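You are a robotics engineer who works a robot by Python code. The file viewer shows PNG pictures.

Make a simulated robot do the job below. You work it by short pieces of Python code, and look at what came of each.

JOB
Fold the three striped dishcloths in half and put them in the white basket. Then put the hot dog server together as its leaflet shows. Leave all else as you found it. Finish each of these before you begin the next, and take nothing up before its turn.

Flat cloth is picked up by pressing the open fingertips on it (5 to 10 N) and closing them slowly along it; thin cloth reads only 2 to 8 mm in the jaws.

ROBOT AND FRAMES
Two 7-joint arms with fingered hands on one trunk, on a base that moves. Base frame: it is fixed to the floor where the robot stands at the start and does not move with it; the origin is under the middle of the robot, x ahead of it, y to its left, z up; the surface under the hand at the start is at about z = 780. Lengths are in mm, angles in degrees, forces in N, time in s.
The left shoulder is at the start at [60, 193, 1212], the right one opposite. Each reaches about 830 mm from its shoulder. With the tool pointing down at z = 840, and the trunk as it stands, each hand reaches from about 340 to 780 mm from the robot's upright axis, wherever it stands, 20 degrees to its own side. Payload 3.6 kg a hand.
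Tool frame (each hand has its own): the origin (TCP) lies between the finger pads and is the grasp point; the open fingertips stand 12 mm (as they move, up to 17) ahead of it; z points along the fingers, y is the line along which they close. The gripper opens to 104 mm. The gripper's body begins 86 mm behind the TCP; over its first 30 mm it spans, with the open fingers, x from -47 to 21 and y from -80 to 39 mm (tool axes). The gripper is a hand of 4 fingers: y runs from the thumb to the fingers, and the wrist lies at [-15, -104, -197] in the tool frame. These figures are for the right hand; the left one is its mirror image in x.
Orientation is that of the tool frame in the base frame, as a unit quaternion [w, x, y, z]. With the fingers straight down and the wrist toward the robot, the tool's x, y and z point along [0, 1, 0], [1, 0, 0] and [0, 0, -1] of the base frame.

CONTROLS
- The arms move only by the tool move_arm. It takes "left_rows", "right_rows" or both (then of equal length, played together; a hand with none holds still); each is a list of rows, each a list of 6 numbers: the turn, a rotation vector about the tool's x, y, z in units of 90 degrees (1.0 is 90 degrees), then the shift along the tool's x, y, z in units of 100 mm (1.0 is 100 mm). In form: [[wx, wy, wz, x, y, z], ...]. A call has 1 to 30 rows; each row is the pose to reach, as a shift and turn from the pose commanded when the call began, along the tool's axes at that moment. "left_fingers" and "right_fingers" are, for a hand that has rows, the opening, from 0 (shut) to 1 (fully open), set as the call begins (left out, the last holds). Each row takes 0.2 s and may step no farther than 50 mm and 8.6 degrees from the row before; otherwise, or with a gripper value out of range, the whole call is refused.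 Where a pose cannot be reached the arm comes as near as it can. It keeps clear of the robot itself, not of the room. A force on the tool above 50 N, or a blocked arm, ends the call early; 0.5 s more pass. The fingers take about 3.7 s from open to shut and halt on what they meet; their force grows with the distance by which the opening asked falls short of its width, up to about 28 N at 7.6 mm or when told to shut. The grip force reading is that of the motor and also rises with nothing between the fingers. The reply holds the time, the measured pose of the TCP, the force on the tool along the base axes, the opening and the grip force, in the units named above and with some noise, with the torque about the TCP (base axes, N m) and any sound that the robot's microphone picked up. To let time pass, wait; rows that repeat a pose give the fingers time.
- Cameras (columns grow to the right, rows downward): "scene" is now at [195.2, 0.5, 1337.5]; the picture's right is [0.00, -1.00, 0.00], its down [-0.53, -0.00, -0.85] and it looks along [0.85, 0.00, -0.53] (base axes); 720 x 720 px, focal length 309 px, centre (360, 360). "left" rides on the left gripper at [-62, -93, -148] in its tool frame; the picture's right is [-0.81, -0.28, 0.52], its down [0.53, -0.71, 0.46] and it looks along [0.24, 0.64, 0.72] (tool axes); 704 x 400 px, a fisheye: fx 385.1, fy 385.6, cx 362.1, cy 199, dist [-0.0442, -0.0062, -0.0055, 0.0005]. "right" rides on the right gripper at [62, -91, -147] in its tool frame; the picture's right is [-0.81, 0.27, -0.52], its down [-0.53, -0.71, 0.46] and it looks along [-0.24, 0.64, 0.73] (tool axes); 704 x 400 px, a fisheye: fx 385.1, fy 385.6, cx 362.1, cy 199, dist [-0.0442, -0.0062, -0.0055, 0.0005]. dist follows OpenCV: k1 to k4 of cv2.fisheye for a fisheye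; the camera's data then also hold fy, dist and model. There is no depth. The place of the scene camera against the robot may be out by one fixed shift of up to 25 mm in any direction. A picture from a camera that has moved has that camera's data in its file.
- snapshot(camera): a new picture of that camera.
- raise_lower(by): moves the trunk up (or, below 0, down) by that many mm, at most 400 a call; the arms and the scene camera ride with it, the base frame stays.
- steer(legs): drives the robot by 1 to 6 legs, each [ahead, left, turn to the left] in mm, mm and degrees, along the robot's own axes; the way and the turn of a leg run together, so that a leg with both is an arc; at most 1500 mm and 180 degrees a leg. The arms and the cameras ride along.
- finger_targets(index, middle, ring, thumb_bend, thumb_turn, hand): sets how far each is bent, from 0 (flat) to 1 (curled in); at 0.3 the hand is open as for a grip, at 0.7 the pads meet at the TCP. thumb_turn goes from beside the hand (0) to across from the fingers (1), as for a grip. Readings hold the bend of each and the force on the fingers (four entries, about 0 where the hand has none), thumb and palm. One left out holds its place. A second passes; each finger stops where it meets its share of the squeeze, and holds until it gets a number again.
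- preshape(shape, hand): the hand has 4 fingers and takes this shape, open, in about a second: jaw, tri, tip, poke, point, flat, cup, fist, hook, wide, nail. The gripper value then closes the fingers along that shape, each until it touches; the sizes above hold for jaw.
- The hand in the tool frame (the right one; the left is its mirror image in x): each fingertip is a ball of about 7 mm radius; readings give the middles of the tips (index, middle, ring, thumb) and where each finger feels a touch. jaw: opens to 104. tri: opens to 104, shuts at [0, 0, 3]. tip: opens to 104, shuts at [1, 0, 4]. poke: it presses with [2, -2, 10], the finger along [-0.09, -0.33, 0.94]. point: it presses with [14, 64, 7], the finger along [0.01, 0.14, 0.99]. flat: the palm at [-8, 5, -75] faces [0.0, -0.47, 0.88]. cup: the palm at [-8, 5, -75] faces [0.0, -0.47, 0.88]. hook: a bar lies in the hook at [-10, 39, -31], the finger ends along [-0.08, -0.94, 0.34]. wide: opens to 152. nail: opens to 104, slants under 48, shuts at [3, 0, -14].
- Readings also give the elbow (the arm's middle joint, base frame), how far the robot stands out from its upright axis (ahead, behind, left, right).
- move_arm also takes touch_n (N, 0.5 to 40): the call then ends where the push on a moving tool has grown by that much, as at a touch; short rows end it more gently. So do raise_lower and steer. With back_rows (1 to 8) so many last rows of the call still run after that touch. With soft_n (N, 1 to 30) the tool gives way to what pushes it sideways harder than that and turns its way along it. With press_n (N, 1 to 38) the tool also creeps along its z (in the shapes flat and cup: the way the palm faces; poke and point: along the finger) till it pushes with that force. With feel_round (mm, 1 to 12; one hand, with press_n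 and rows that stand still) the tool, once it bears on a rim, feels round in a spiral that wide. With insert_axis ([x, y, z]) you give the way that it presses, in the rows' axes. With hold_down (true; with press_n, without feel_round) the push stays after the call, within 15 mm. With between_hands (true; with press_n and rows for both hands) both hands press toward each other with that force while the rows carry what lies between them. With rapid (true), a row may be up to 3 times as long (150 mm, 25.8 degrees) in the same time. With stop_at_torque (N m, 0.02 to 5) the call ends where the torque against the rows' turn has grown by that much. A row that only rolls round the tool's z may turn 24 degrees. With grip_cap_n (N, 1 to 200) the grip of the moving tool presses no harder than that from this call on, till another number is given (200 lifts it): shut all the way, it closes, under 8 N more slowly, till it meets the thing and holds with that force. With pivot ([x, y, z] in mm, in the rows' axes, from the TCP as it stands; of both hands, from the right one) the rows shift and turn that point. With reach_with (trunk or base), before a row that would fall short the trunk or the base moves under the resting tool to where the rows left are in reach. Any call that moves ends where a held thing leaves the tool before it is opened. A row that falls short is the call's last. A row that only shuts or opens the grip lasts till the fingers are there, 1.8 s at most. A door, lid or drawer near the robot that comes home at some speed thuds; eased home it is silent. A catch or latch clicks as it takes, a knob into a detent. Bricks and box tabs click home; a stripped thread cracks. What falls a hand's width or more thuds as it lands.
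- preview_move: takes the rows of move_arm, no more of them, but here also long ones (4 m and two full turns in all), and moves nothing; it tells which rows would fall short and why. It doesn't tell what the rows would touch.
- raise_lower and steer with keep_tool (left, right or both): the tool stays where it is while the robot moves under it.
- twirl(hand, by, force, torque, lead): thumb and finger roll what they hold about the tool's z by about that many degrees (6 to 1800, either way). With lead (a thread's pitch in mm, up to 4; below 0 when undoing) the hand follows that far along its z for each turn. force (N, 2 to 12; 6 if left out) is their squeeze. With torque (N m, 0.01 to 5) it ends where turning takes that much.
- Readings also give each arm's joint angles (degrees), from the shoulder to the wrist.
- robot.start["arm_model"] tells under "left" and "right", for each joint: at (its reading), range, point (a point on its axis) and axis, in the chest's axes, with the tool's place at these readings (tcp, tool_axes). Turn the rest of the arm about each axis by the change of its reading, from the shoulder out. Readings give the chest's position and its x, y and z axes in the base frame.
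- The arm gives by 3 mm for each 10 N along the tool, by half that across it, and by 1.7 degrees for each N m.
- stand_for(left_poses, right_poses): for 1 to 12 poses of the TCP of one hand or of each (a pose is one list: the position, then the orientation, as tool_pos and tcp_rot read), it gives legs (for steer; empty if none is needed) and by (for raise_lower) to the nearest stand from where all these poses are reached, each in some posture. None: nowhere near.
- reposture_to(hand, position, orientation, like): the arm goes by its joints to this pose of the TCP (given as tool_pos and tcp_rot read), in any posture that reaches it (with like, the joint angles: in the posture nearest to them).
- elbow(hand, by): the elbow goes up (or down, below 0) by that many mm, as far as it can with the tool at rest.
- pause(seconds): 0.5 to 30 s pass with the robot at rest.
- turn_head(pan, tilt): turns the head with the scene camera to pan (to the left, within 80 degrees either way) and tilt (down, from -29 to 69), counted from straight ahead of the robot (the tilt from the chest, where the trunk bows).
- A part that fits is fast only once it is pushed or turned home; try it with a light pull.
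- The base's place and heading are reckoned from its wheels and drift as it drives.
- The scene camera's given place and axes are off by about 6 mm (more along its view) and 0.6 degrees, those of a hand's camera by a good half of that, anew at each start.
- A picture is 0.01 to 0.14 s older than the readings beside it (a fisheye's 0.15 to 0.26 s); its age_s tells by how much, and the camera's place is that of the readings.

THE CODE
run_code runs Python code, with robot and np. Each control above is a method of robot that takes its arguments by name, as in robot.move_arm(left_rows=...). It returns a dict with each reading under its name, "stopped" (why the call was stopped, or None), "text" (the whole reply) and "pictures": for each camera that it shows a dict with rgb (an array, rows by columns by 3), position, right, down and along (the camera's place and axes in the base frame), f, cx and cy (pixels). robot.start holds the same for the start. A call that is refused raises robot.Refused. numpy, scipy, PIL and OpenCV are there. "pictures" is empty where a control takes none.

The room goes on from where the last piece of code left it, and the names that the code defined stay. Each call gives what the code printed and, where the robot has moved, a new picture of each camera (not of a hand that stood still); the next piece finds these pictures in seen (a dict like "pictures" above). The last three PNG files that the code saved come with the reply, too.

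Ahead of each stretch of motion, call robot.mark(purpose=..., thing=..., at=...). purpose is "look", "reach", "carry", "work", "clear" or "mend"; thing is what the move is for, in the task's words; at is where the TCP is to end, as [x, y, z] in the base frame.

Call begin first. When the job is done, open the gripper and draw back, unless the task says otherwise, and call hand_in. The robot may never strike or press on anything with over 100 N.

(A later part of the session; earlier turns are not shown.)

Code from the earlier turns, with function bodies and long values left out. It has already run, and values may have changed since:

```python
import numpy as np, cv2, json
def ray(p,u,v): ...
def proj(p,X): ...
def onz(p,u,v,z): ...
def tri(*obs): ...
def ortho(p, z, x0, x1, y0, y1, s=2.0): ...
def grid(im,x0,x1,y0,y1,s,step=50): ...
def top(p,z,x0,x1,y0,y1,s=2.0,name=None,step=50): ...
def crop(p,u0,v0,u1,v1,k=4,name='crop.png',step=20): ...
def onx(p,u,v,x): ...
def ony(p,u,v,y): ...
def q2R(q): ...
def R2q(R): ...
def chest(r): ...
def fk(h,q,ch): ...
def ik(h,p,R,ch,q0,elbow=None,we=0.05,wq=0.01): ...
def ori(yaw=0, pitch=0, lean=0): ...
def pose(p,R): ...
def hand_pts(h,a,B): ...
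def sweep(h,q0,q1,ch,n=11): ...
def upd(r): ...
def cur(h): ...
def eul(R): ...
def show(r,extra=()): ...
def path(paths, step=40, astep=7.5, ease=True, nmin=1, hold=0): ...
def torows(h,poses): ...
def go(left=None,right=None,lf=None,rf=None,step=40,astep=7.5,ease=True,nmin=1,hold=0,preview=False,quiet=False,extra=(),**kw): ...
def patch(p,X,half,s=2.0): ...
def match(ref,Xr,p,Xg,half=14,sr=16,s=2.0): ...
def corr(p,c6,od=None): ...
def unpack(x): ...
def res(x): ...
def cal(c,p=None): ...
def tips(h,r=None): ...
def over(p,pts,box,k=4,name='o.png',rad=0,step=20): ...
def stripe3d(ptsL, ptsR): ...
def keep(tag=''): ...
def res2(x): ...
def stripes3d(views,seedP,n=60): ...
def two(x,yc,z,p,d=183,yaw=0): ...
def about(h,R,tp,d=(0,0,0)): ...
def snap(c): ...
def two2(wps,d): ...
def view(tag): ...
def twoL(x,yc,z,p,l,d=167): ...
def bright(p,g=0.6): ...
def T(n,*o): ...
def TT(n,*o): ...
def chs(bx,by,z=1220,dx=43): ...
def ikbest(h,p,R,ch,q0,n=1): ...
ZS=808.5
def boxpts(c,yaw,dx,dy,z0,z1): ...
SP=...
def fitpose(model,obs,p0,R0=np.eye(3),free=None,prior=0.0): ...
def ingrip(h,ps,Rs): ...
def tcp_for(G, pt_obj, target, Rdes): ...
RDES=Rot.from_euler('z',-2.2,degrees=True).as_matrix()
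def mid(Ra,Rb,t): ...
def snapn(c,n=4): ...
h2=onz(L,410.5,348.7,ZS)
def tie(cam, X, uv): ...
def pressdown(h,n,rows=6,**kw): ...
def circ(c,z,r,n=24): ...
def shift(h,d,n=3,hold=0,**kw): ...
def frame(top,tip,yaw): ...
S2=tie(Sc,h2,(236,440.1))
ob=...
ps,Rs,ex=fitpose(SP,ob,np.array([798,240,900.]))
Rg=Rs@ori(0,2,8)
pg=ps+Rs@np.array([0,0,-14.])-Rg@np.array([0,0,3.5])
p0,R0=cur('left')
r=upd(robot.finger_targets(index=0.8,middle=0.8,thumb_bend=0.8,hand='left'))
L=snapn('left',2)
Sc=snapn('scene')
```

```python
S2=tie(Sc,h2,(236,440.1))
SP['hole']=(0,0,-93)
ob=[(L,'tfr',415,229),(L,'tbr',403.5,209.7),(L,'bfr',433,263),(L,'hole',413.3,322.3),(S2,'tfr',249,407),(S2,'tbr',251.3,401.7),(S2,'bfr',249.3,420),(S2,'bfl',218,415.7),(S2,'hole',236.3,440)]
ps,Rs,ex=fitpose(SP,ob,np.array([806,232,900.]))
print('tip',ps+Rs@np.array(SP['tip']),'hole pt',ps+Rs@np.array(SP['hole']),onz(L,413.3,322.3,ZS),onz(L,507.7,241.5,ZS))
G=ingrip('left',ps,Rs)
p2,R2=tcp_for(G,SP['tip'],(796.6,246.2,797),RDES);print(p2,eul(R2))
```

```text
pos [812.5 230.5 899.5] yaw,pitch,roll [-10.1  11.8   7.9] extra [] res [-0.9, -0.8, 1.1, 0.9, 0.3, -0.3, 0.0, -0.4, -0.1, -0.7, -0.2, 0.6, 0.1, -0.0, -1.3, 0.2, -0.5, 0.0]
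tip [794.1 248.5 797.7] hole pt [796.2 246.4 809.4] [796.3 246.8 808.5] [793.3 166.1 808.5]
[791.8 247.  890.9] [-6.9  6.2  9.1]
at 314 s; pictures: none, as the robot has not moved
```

```python
p0,R0=cur('left')
wp=[]
for t in (0.33,0.66,1.0):
    Rt=mid(Rs,RDES,t);wp.append(tcp_for(G,SP['hole'],(796.4,246.4,809.8),Rt))
robot.mark(purpose='mend',thing='KETCHUP sign',at=np.round(wp[-1][0]).tolist())
r=go(left=wp,step=5,astep=4,extra=('finger forces','moment','touch'))
r=shift('left',(0,0,-6),4,touch_n=2.5)
L=snapn('left',3);Sc=snapn('scene');crop(bright(L,0.55),320,190,460,370,5,'/tmp/a.png',10);crop(bright(Sc,0.6),195,380,265,455,13,'/tmp/b.png',5);None
```

```text
t 315.4 stopped None | base [207.4, 69.1, -0.4] chest [245.3, 69.5, 1219.8] out [640.0, 260.0, 500.0, 440.0]
  left [791.1, 247.1, 891.7] ypl [-7.1  6.1  9.1] F [0.1, -0.2, -0.3] w 9.8 g 12.1 elb [454.0, 491.0, 1112.0] q [84, 53, -75, 100, 44, -47, 54]
      finger forces [6.8, 5.3, 0.0, 0.0, 12.3, 0.0]
      moment [0.0, 0.08, -0.01]
      touch [[-7.9, 10.6, 2.3], [10.3, 9.1, -0.3], None, [-1.7, -4.3, 2.0]]
  right [557.1, -306.6, 952.3] ypl [-0.  27.9  7.8] F [0.0, 0.0, -0.5] w 25.8 g 0.2 elb [96.0, -280.0, 996.0] q [-18, 27, 41, 142, 44, -46, -5]
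      finger forces [0.0, 0.0, 0.0, 0.0, 0.1, 0.0]
      moment [0.0, -0.07, 0.01]
      touch None
  * left_touch [[-7.9, 10.6, 2.3], [10.3, 9.1, -0.3], None, [-1.7, -4.3, 2.0]]
  * left joints allow a turn about the tool's z of [20.0, -150.0]
t 316.7 stopped in row 4 (left hand): the force on the tool changed by as much as was asked; the commanded pose now lies on the row's line, as far along as the tool got pos [791.2, 246.8, 889.8] F [-0.4, -0.3, 0.6] M [0.04, 0.04, 0.03] w 9.8 ff [6.8, 5.6, 0.1, 0.1, 12.8, 0.1] {'left_touch': [[-8.1, 11.3, 2.5], [9.9, 9.2, 0.2], None, [-1.5, -4.3, 0.9]], 'stopped in row 4 (left hand)': "the force on the tool changed by as much as was asked; the commanded pose now lies on the row's line, as far along as the tool got"}
at 317 s; pictures: scene, left, a.png, b.png
```

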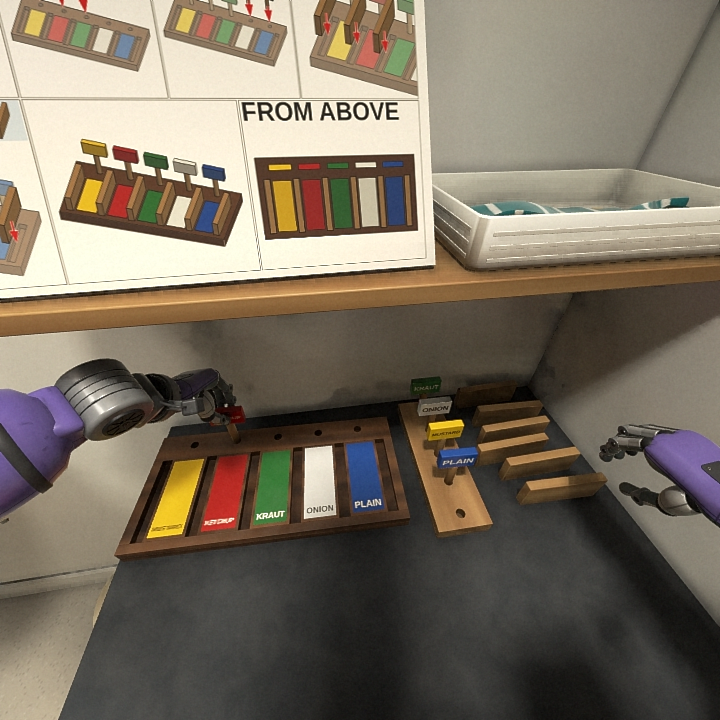

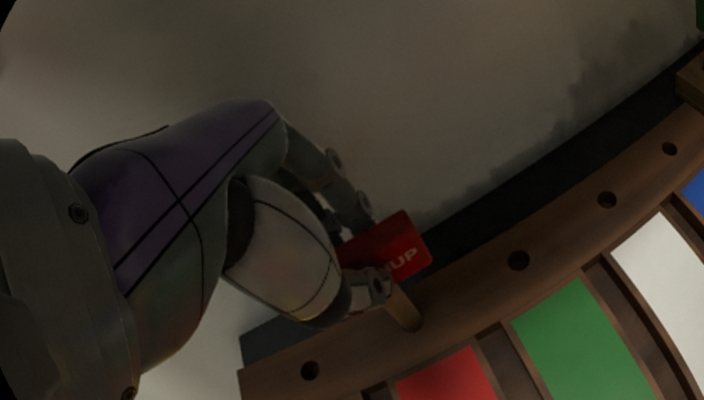

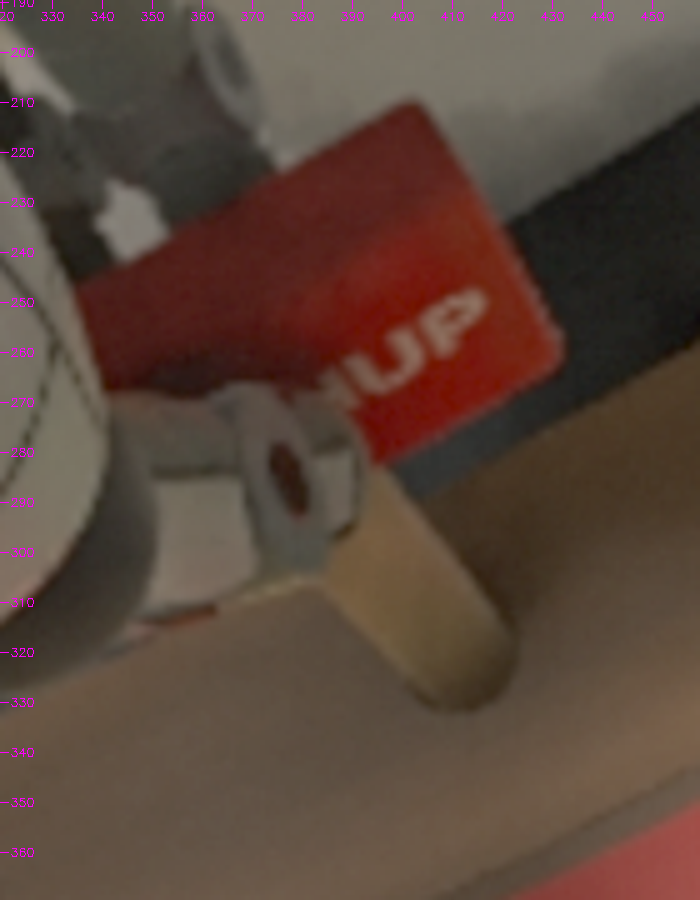

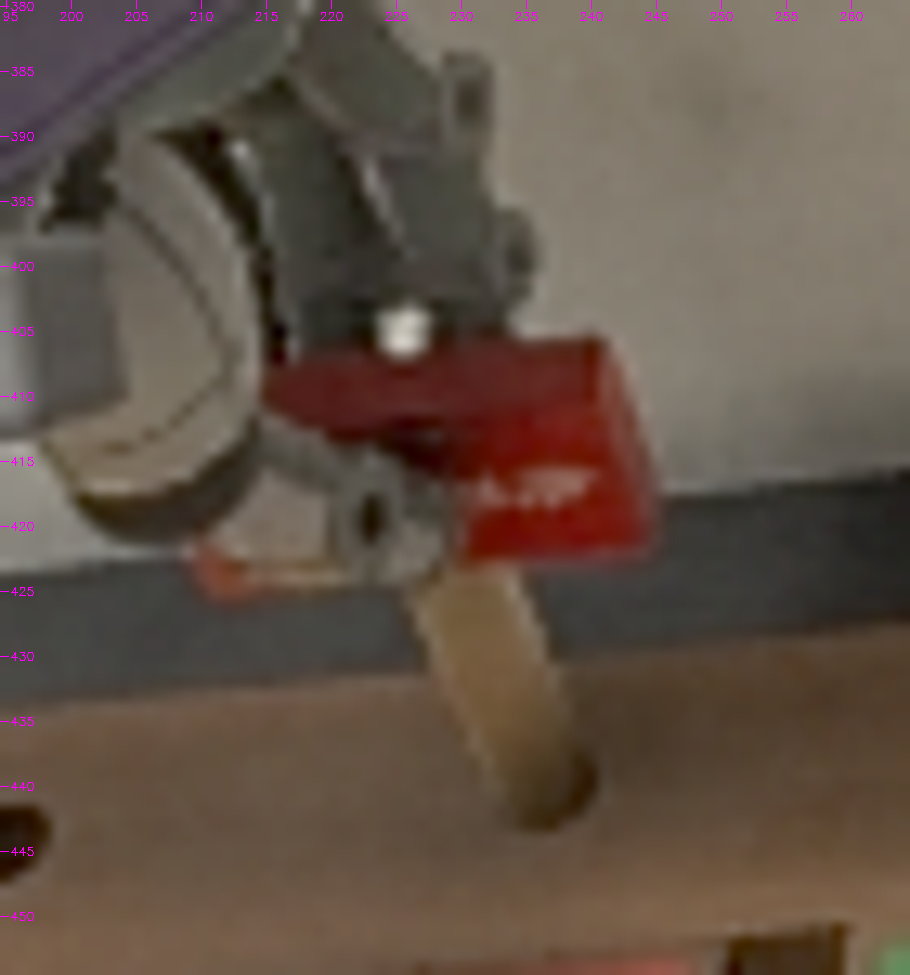

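```python
robot.mark(purpose='clear',thing='KETCHUP sign',at=[792,247,930])
r=shift('left',(0,0,0),1,0,left_fingers=0.3)
p0,R0=cur('left')
Rp=ori(-4,14,8)
r=go(left=[(p0+np.array([0,0,24]),R0),((792,248,930),Rp)],step=14)
L=snapn('left',3);Sc=snapn('scene');crop(bright(L,0.55),340,230,480,400,5,'/tmp/a.png',10);crop(bright(Sc,0.6),195,380,265,455,13,'/tmp/b.png',5);None
```

```text
t 317.4 None pos [791.3, 246.8, 889.8] F [0.1, -0.2, 0.5] M [0.04, 0.04, 0.01] w 22.1 ff [0.2, 0.1, 0.1, 0.0, 0.2, 0.0] {'left_mean force': [-0.22, -0.23, 0.9]}
t 319.0 stopped None | base [207.4, 69.1, -0.4] chest [245.5, 69.4, 1219.8] out [640.0, 260.0, 510.0, 440.0]
  left [792.1, 247.7, 929.6] ypl [-3.7 14.2  8.1] F [0.2, -0.2, -0.1] w 33.3 g 0.0 elb [442.0, 501.0, 1111.0] q [81, 55, -70, 108, 30, -52, 66]
  right [557.3, -306.7, 952.2] ypl [-0.  27.9  7.8] F [0.1, -0.1, -0.5] w 25.8 g 0.1 elb [96.0, -280.0, 996.0] q [-18, 27, 41, 142, 44, -46, -5]
  * left joints allow a turn about the tool's z of [30.0, -140.0]
at 319 s; pictures: scene, left, a.png, b.png
```

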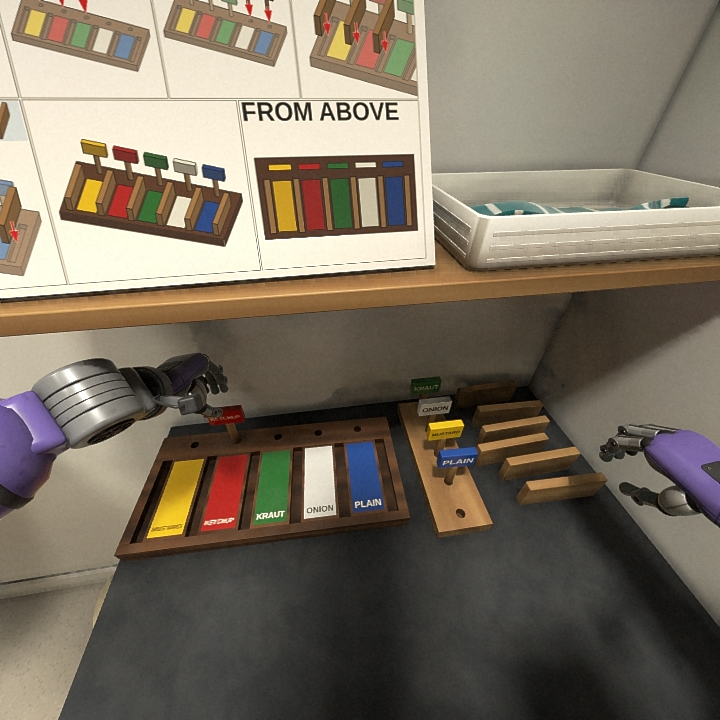

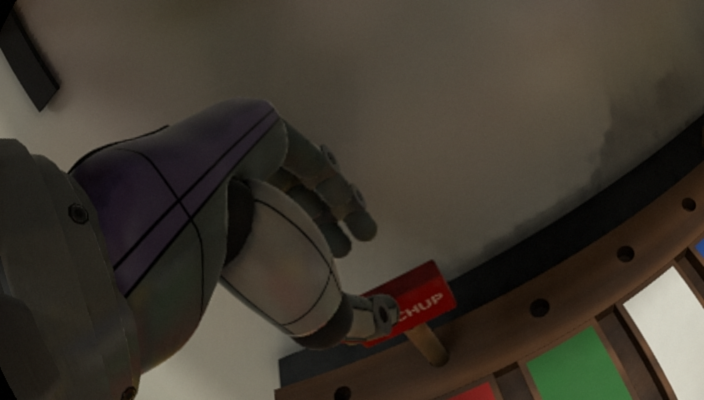

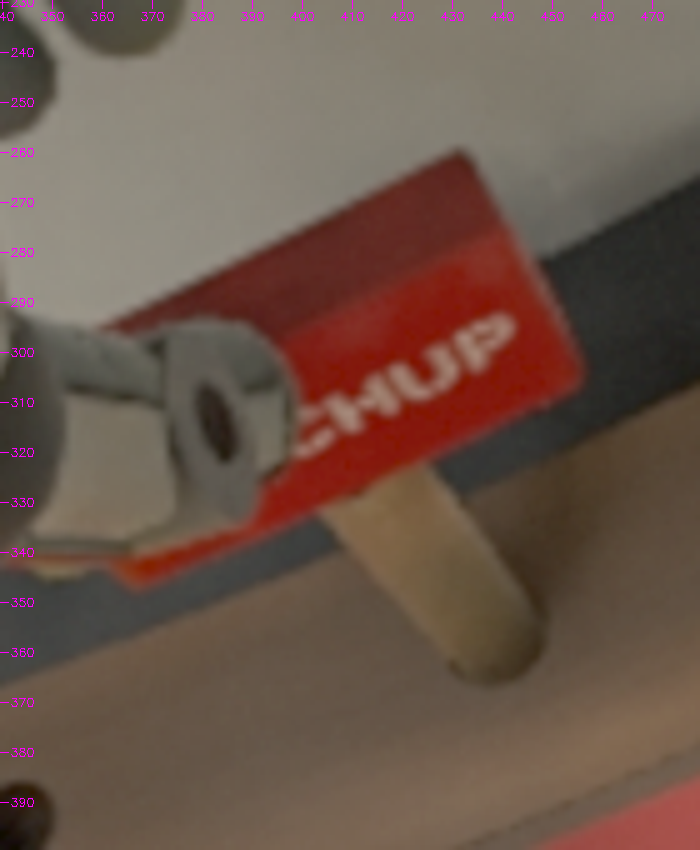

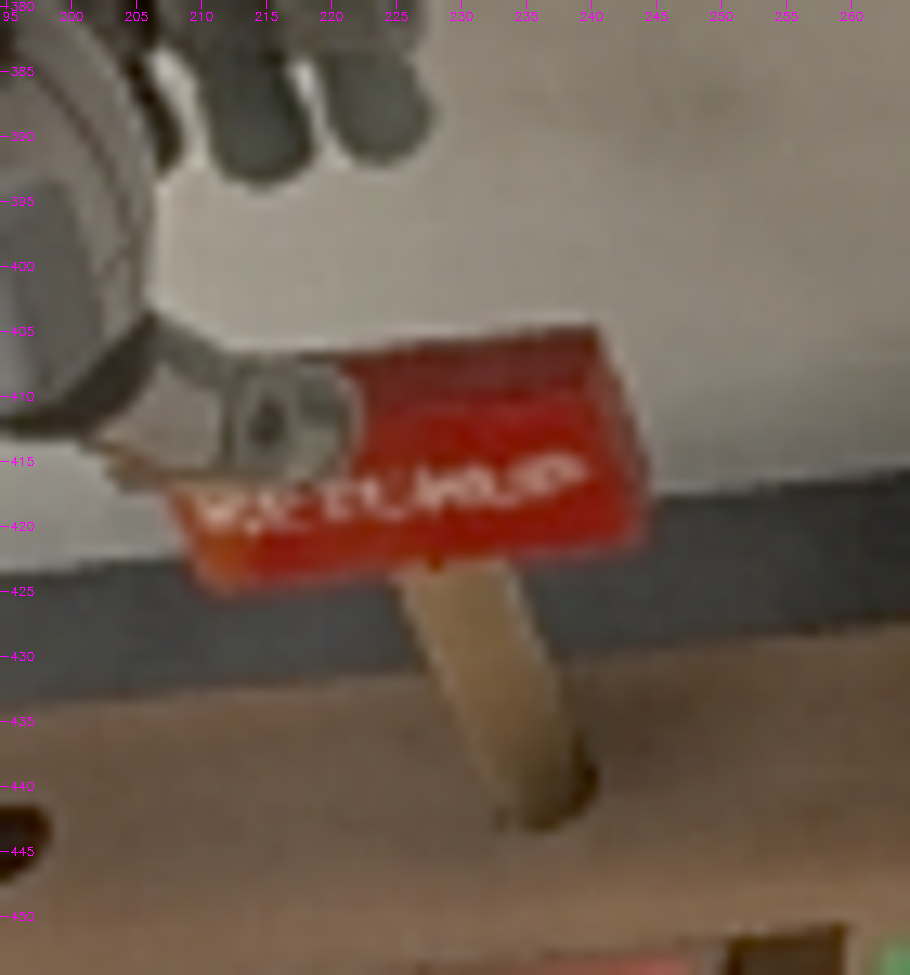

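```python
S2=tie(Sc,h2,(236,440.1))
ob=[(L,'tfr',440,274.5),(L,'tbr',432,258.7),(L,'bfr',456.3,305.5),(L,'bfl',367,347.5),(L,'hole',438.3,356.5),(S2,'tfr',239.7,409.8),(S2,'tbr',240.3,404.5),(S2,'bfr',243.7,421.7),(S2,'bfl',211,425.7),(S2,'hole',236,440)]
ps,Rs,ex=fitpose(SP,ob,np.array([796,246,900.]))
print('tip',ps+Rs@np.array(SP['tip']))
Rp=ori(-3,18,6);PK=np.array([-2,-2,10.])
robot.mark(purpose='work',thing='KETCHUP sign',at=np.round(ps-Rp@PK).tolist())
r=upd(robot.preshape(shape='poke',hand='left'));show(r,('fingertips',))
r=go(left=[(ps+np.array([0,0,5])-Rp@PK,Rp)],step=8,extra=('fingertips',))
print(tips('left'))
L=snapn('left',2);Sc=snapn('scene');crop(bright(L,0.55),300,170,480,400,4,'/tmp/a.png',10);crop(bright(Sc,0.6),195,370,265,455,12,'/tmp/b.png',5);None
```

```text
pos [799.2 247.3 898.7] yaw,pitch,roll [ 0.5  0.2 -0.3] extra [] res [-0.2, 0.3, 0.5, 1.0, -0.0, -1.2, -0.2, -0.0, 0.2, 0.4, -0.1, -0.3, 0.2, -0.0, 0.3, -0.9, -0.9, -0.5, 0.2, -0.0]
tip [798.9 246.8 793.7]
t 320.6 stopped None | base [207.5, 69.1, -0.4] chest [245.3, 69.4, 1219.8] out [620.0, 260.0, 510.0, 440.0]
  left [792.1, 247.6, 929.7] ypl [-3.9 14.2  8.1] F [0.0, -0.1, 0.3] w 0.0 g 0.1 elb [442.0, 501.0, 1111.0] q [81, 55, -70, 108, 30, -52, 66]
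      fingertips [[-2.1, 5.7, 4.0], [8.9, -2.9, -41.3], [24.9, -7.5, -51.5], [-11.1, 0.6, -39.0]]
  right [557.1, -306.7, 952.2] ypl [-0.  27.9  7.8] F [-0.2, -0.1, -0.2] w 25.8 g 0.0 elb [96.0, -280.0, 996.0] q [-18, 27, 41, 142, 44, -46, -5]
      fingertips [[6.0, 20.1, 3.7], [-11.5, 19.3, 4.2], [-25.9, 21.0, 1.1], [0.4, -21.4, 2.6]]
t 321.8 stopped None | base [207.4, 69.1, -0.4] chest [245.4, 69.3, 1219.8] out [630.0, 260.0, 500.0, 440.0]
  left [798.2, 250.3, 913.5] ypl [-2.8 18.1  6. ] F [0.2, -0.4, 0.3] w 0.0 g 0.0 elb [439.0, 496.0, 1097.0] q [78, 54, -70, 108, 20, -51, 70]
      fingertips [[-1.6, 1.1, 3.0], [9.3, -3.2, -47.4], [25.5, -7.6, -54.4], [-5.6, -3.0, -41.4]]
  right [557.2, -306.7, 952.2] ypl [-0.  27.9  7.8] F [-0.1, -0.3, -0.3] w 25.8 g 0.0 elb [96.0, -280.0, 996.0] q [-18, 27, 41, 142, 44, -46, -5]
      fingertips [[6.0, 20.1, 3.7], [-11.5, 19.3, 4.2], [-25.9, 21.0, 1.1], [0.4, -21.4, 2.6]]
  * left joints allow a turn about the tool's z of [30.0, -140.0]
[[800.1 248.4 911.2]
 [781.2 265.  956.4]
 [775.6 281.9 959.9]
 [782.4 249.5 952.3]]
at 322 s; pictures: scene, left, a.png, b.png
```

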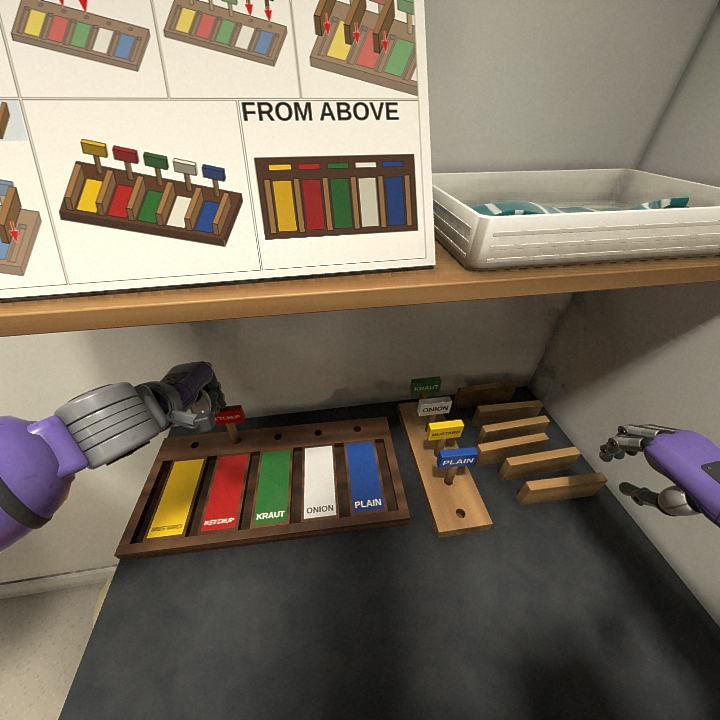

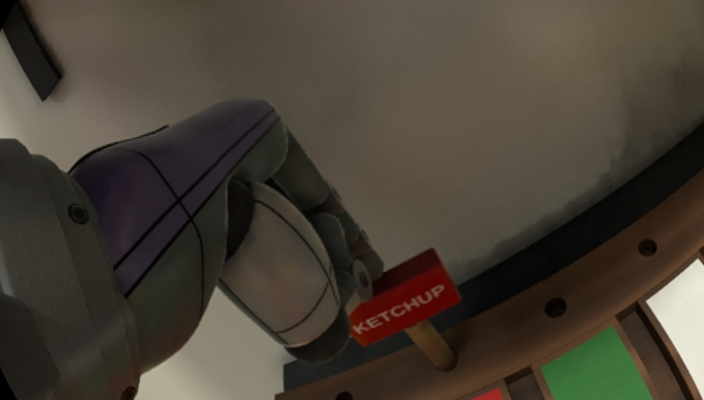

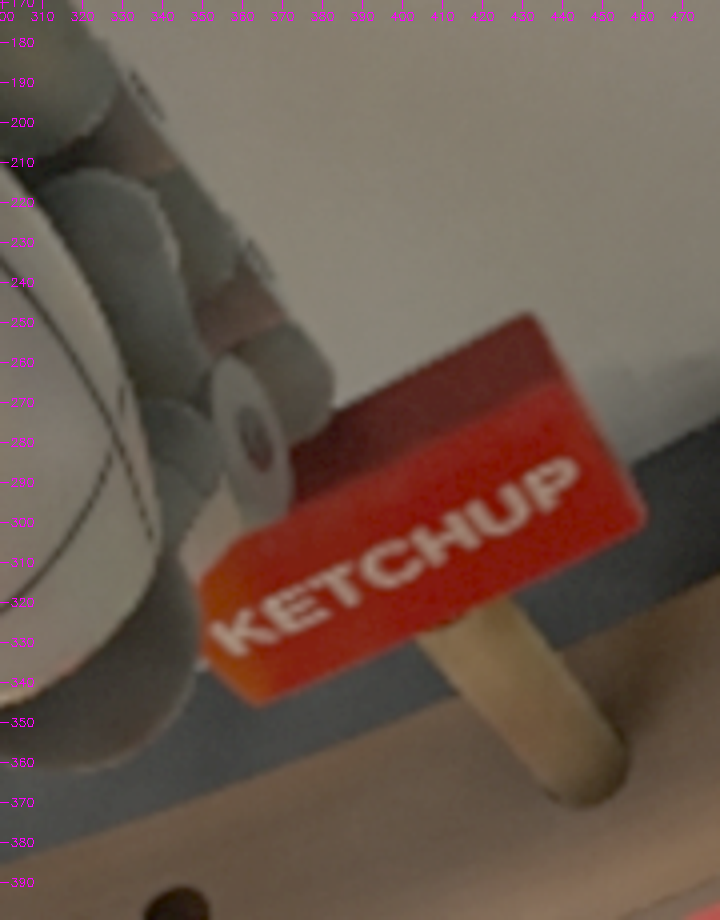

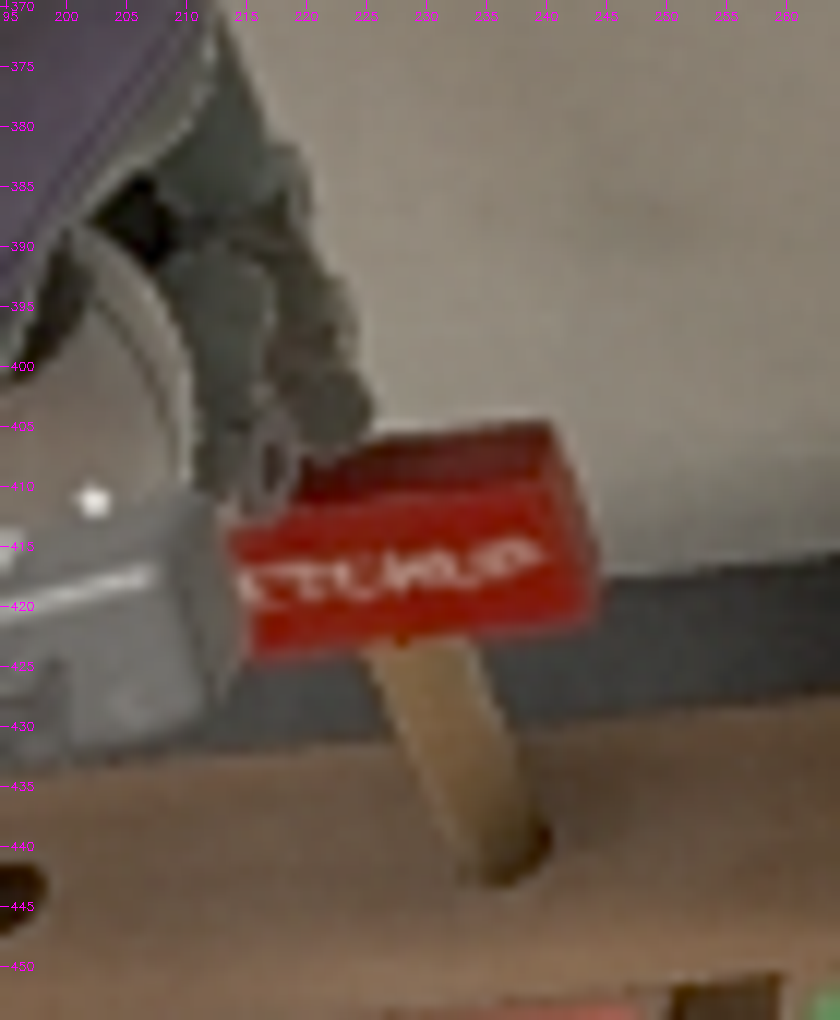

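```python
r=shift('left',(-2,-1.5,-10),5,touch_n=3)
print(tips('left')[0])
r=pressdown('left',34,rows=8)
print(tips('left')[0]); print([k for k in r if 'sound' in k or 'heard' in k])
L=snapn('left',2);Sc=snapn('scene');crop(bright(L,0.55),300,170,480,400,4,'/tmp/a.png',10);crop(bright(Sc,0.6),195,370,265,455,12,'/tmp/b.png',5);None
```

```text
t 323.1 stopped in row 4 (left hand): the force on the tool changed by as much as was asked; the commanded pose now lies on the row's line, as far along as the tool got pos [797.1, 250.0, 911.5] F [0.2, 0.0, 2.1] M [0.01, 0.04, 0.01] w 0.0 ff [1.7, 0.0, 0.0, 0.0, 0.1, 0.0] {'left_touch': [[-1.8, -1.0, 7.9], None, None, None], 'stopped in row 4 (left hand)': "the force on the tool changed by as much as was asked; the commanded pose now lies on the row's line, as far along as the tool got"}
[797.8 247.8 909.6]
press 34 t 325.2 None pos [800.2, 248.4, 907.5] dz -4.0 F [0.0, 0.2, 30.9] M [-0.05, -0.17, 0.03] w 0.0 touch [[-1.2, 2.2, 7.0], None, None, None] {'left_mean force': [0.99, -0.28, 25.11], 'right_mean force': [-0.06, -0.03, -0.25]}
[805.4 245.6 905.7]
[]
at 328 s; pictures: scene, left, a.png, b.png
```

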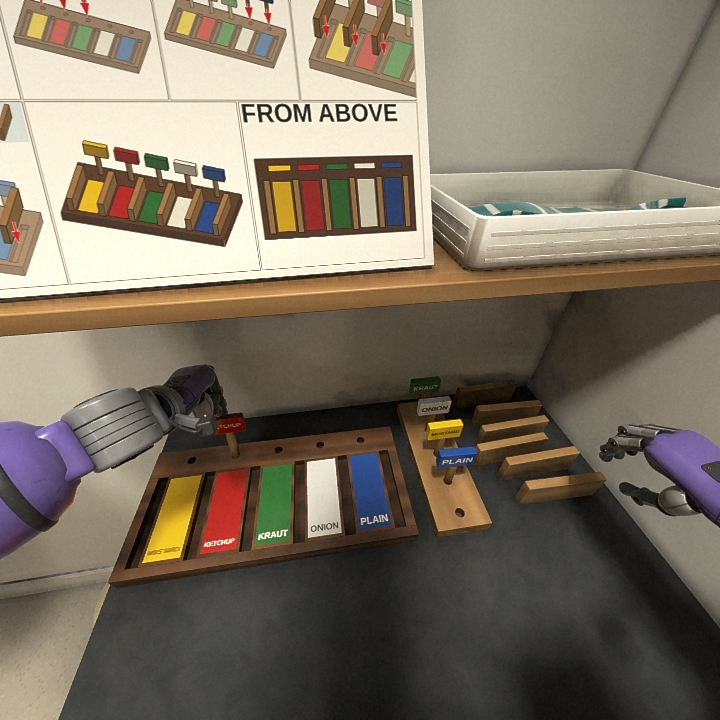

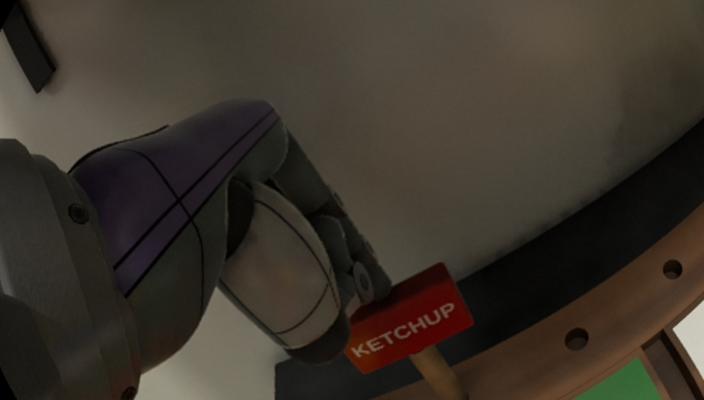

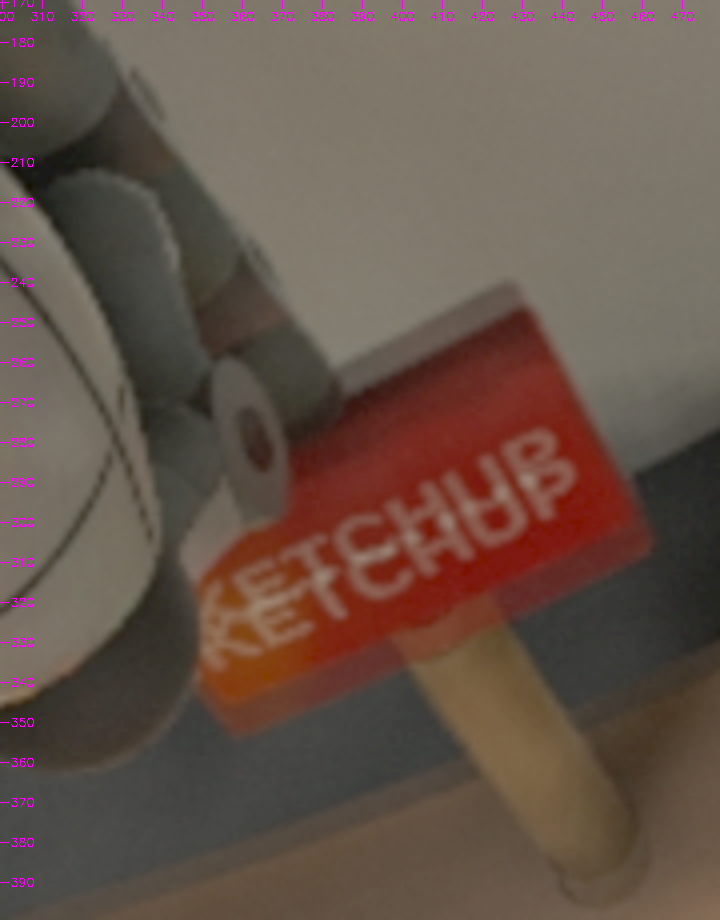

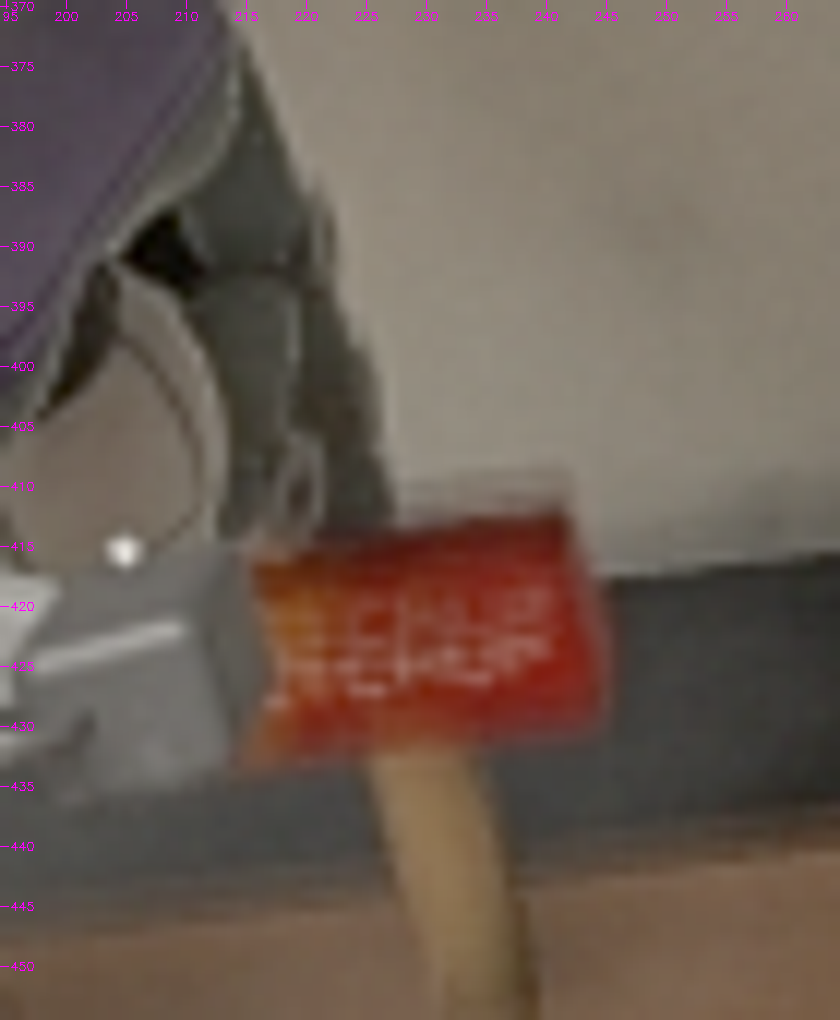

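```python
robot.mark(purpose='mend',thing='KETCHUP sign',at=[797,250,935])
r=shift('left',(0,0,50),4)
L=snapn('left',2);Sc=snapn('scene');crop(bright(L,0.55),300,170,704,400,3,'/tmp/a.png',10);crop(bright(Sc,0.7),90,370,440,610,4,'/tmp/b.png',10);print(r['text'])
```

```text
t 329.7 None pos [798.9, 249.6, 937.7] F [-0.1, -0.4, -0.1] M [0.02, -0.02, 0.05] w 0.0 ff [0.0, 0.0, 0.0, 0.0, 0.0, 0.0] {}
time: 329.7
left_tool_pos: [798.9, 249.6, 937.7]
left_tcp_rot: [0.148, 0.71, 0.685, 0.071]
left_force: [-0.1, -0.4, -0.1]
left_moment: [0.02, -0.02, 0.05]
left_width: 0.0
left_grip_force: 0.1
left_shape: poke
left_bend: [0.72, 0.93, 0.95, 1.0, 1.0]
left_finger forces: [0.0, 0.0, 0.0, 0.0, 0.0, 0.0]
left_fingertips: [[-3.4, -3.9, 1.5], [9.3, -3.2, -47.4], [25.5, -7.6, -54.4], [-4.8, -4.3, -41.2]]
left_joint angles: [79.1, 54.5, -68.0, 109.4, 23.6, -53.9, 67.5]
left_elbow: [441.0, 498.0, 1104.0]
right_tool_pos: [557.3, -306.7, 952.5]
right_tcp_rot: [0.217, 0.673, 0.696, 0.123]
right_force: [0.6, -0.2, -0.3]
right_moment: [0.02, 0.01, 0.02]
right_width: 25.8
right_grip_force: 0.0
right_shape: jaw
right_bend: [0.6, 0.6, 0.6, 0.6, 1.0]
right_finger forces: [0.0, 0.1, 0.0, 0.1, 0.0, 0.1]
right_fingertips: [[6.0, 20.1, 3.7], [-11.5, 19.3, 4.2], [-25.9, 21.0, 1.1], [0.4, -21.4, 2.6]]
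right_joint angles: [-17.7, 26.9, 40.9, 142.3, 43.7, -45.6, -4.6]
right_elbow: [96.0, -280.0, 996.0]
left joints allow a turn about the tool's z of: [30.0, -130.0]
trunk travel left (down, up): [-442.0, 94.0]
robot x, y, heading: [207.4, 69.1, -0.4]
stands out: [630.0, 260.0, 500.0, 440.0]
chest position: [245.4, 69.3, 1219.8]
chest axes: [[0.9121, -0.0095, -0.4098], [0.0105, 0.9999, 0.0], [0.4097, -0.0043, 0.9122]]
head pan, tilt: [-8.1, 40.0]
at 330 s; pictures: scene, left, a.png, b.png
```

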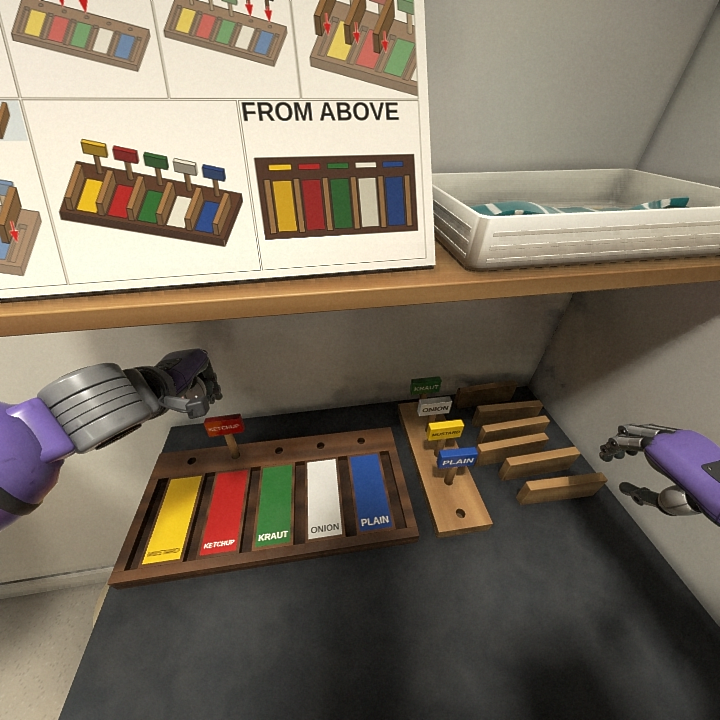

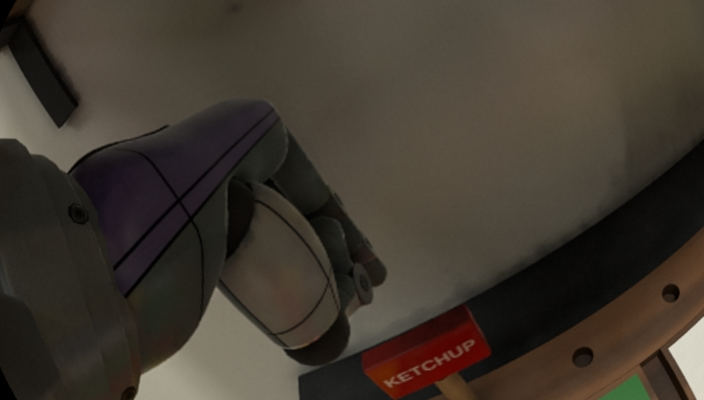

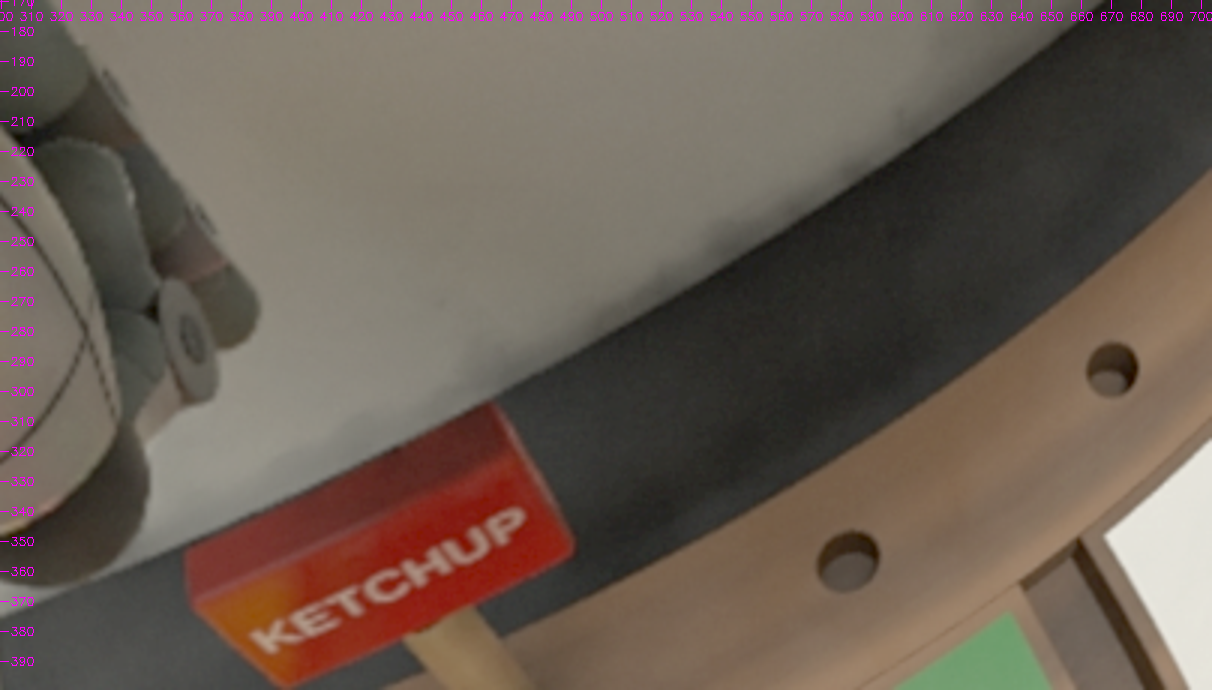

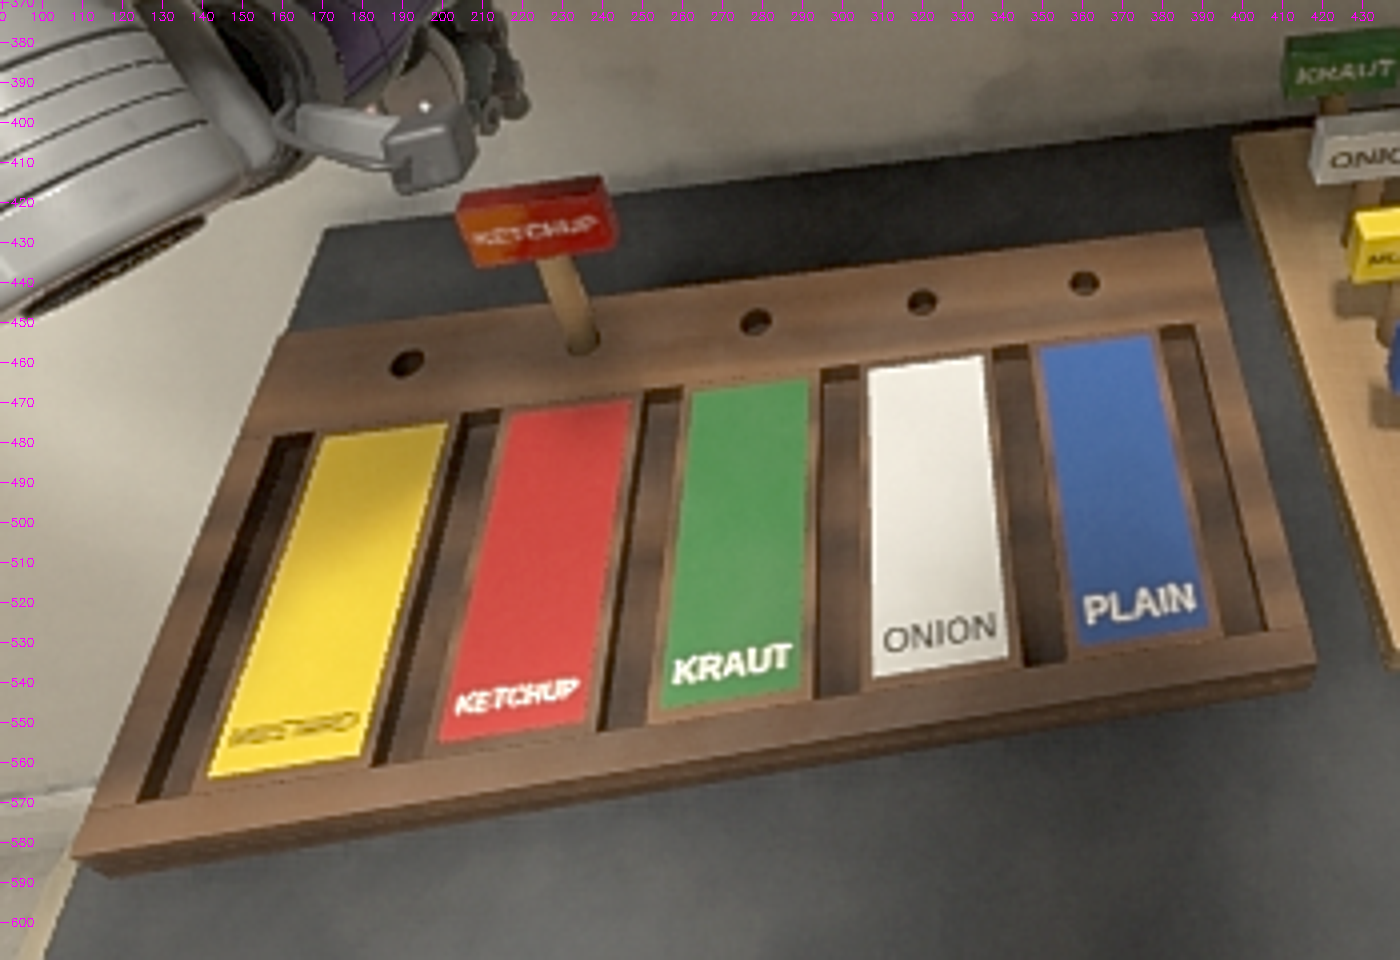

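```python
L=snapn('left',3);Sc=snapn('scene');Rr=snapn('right',3)
h3=onz(L,582,356.3,ZS);h4=onz(L,670,292.5,ZS);print(h3,h4)
S3=tie(Sc,h3,(278.2,449.7))
for n,uv in [('h1',(190.8,460)),('h2',(234.7,454.7)),('h3',(278.2,449.7)),('h4',(319.7,444.7)),('h5',(360.3,440))]: print(n,onz(S3,*uv,ZS),onz(Sc,*uv,ZS))
crop(bright(Sc,0.6),195,400,265,470,13,'/tmp/b.png',5);crop(bright(L,0.55),350,290,500,400,7,'/tmp/a.png',10);crop(bright(Rr,0.7),0,0,160,200,5,'/tmp/c.png',10);None
```

```text
[761.2 162.7 808.5] [760.3  82.5 808.5]
h1 [763.6 322.4 808.5] [765.1 325.4 808.5]
h2 [762.7 243.4 808.5] [764.1 246.1 808.5]
h3 [761.2 162.7 808.5] [762.6 165.1 808.5]
h4 [760.2  83.4 808.5] [761.6  85.6 808.5]
h5 [758.8   3.4 808.5] [760.1   5.6 808.5]
at 330 s; pictures: b.png, a.png, c.png
```

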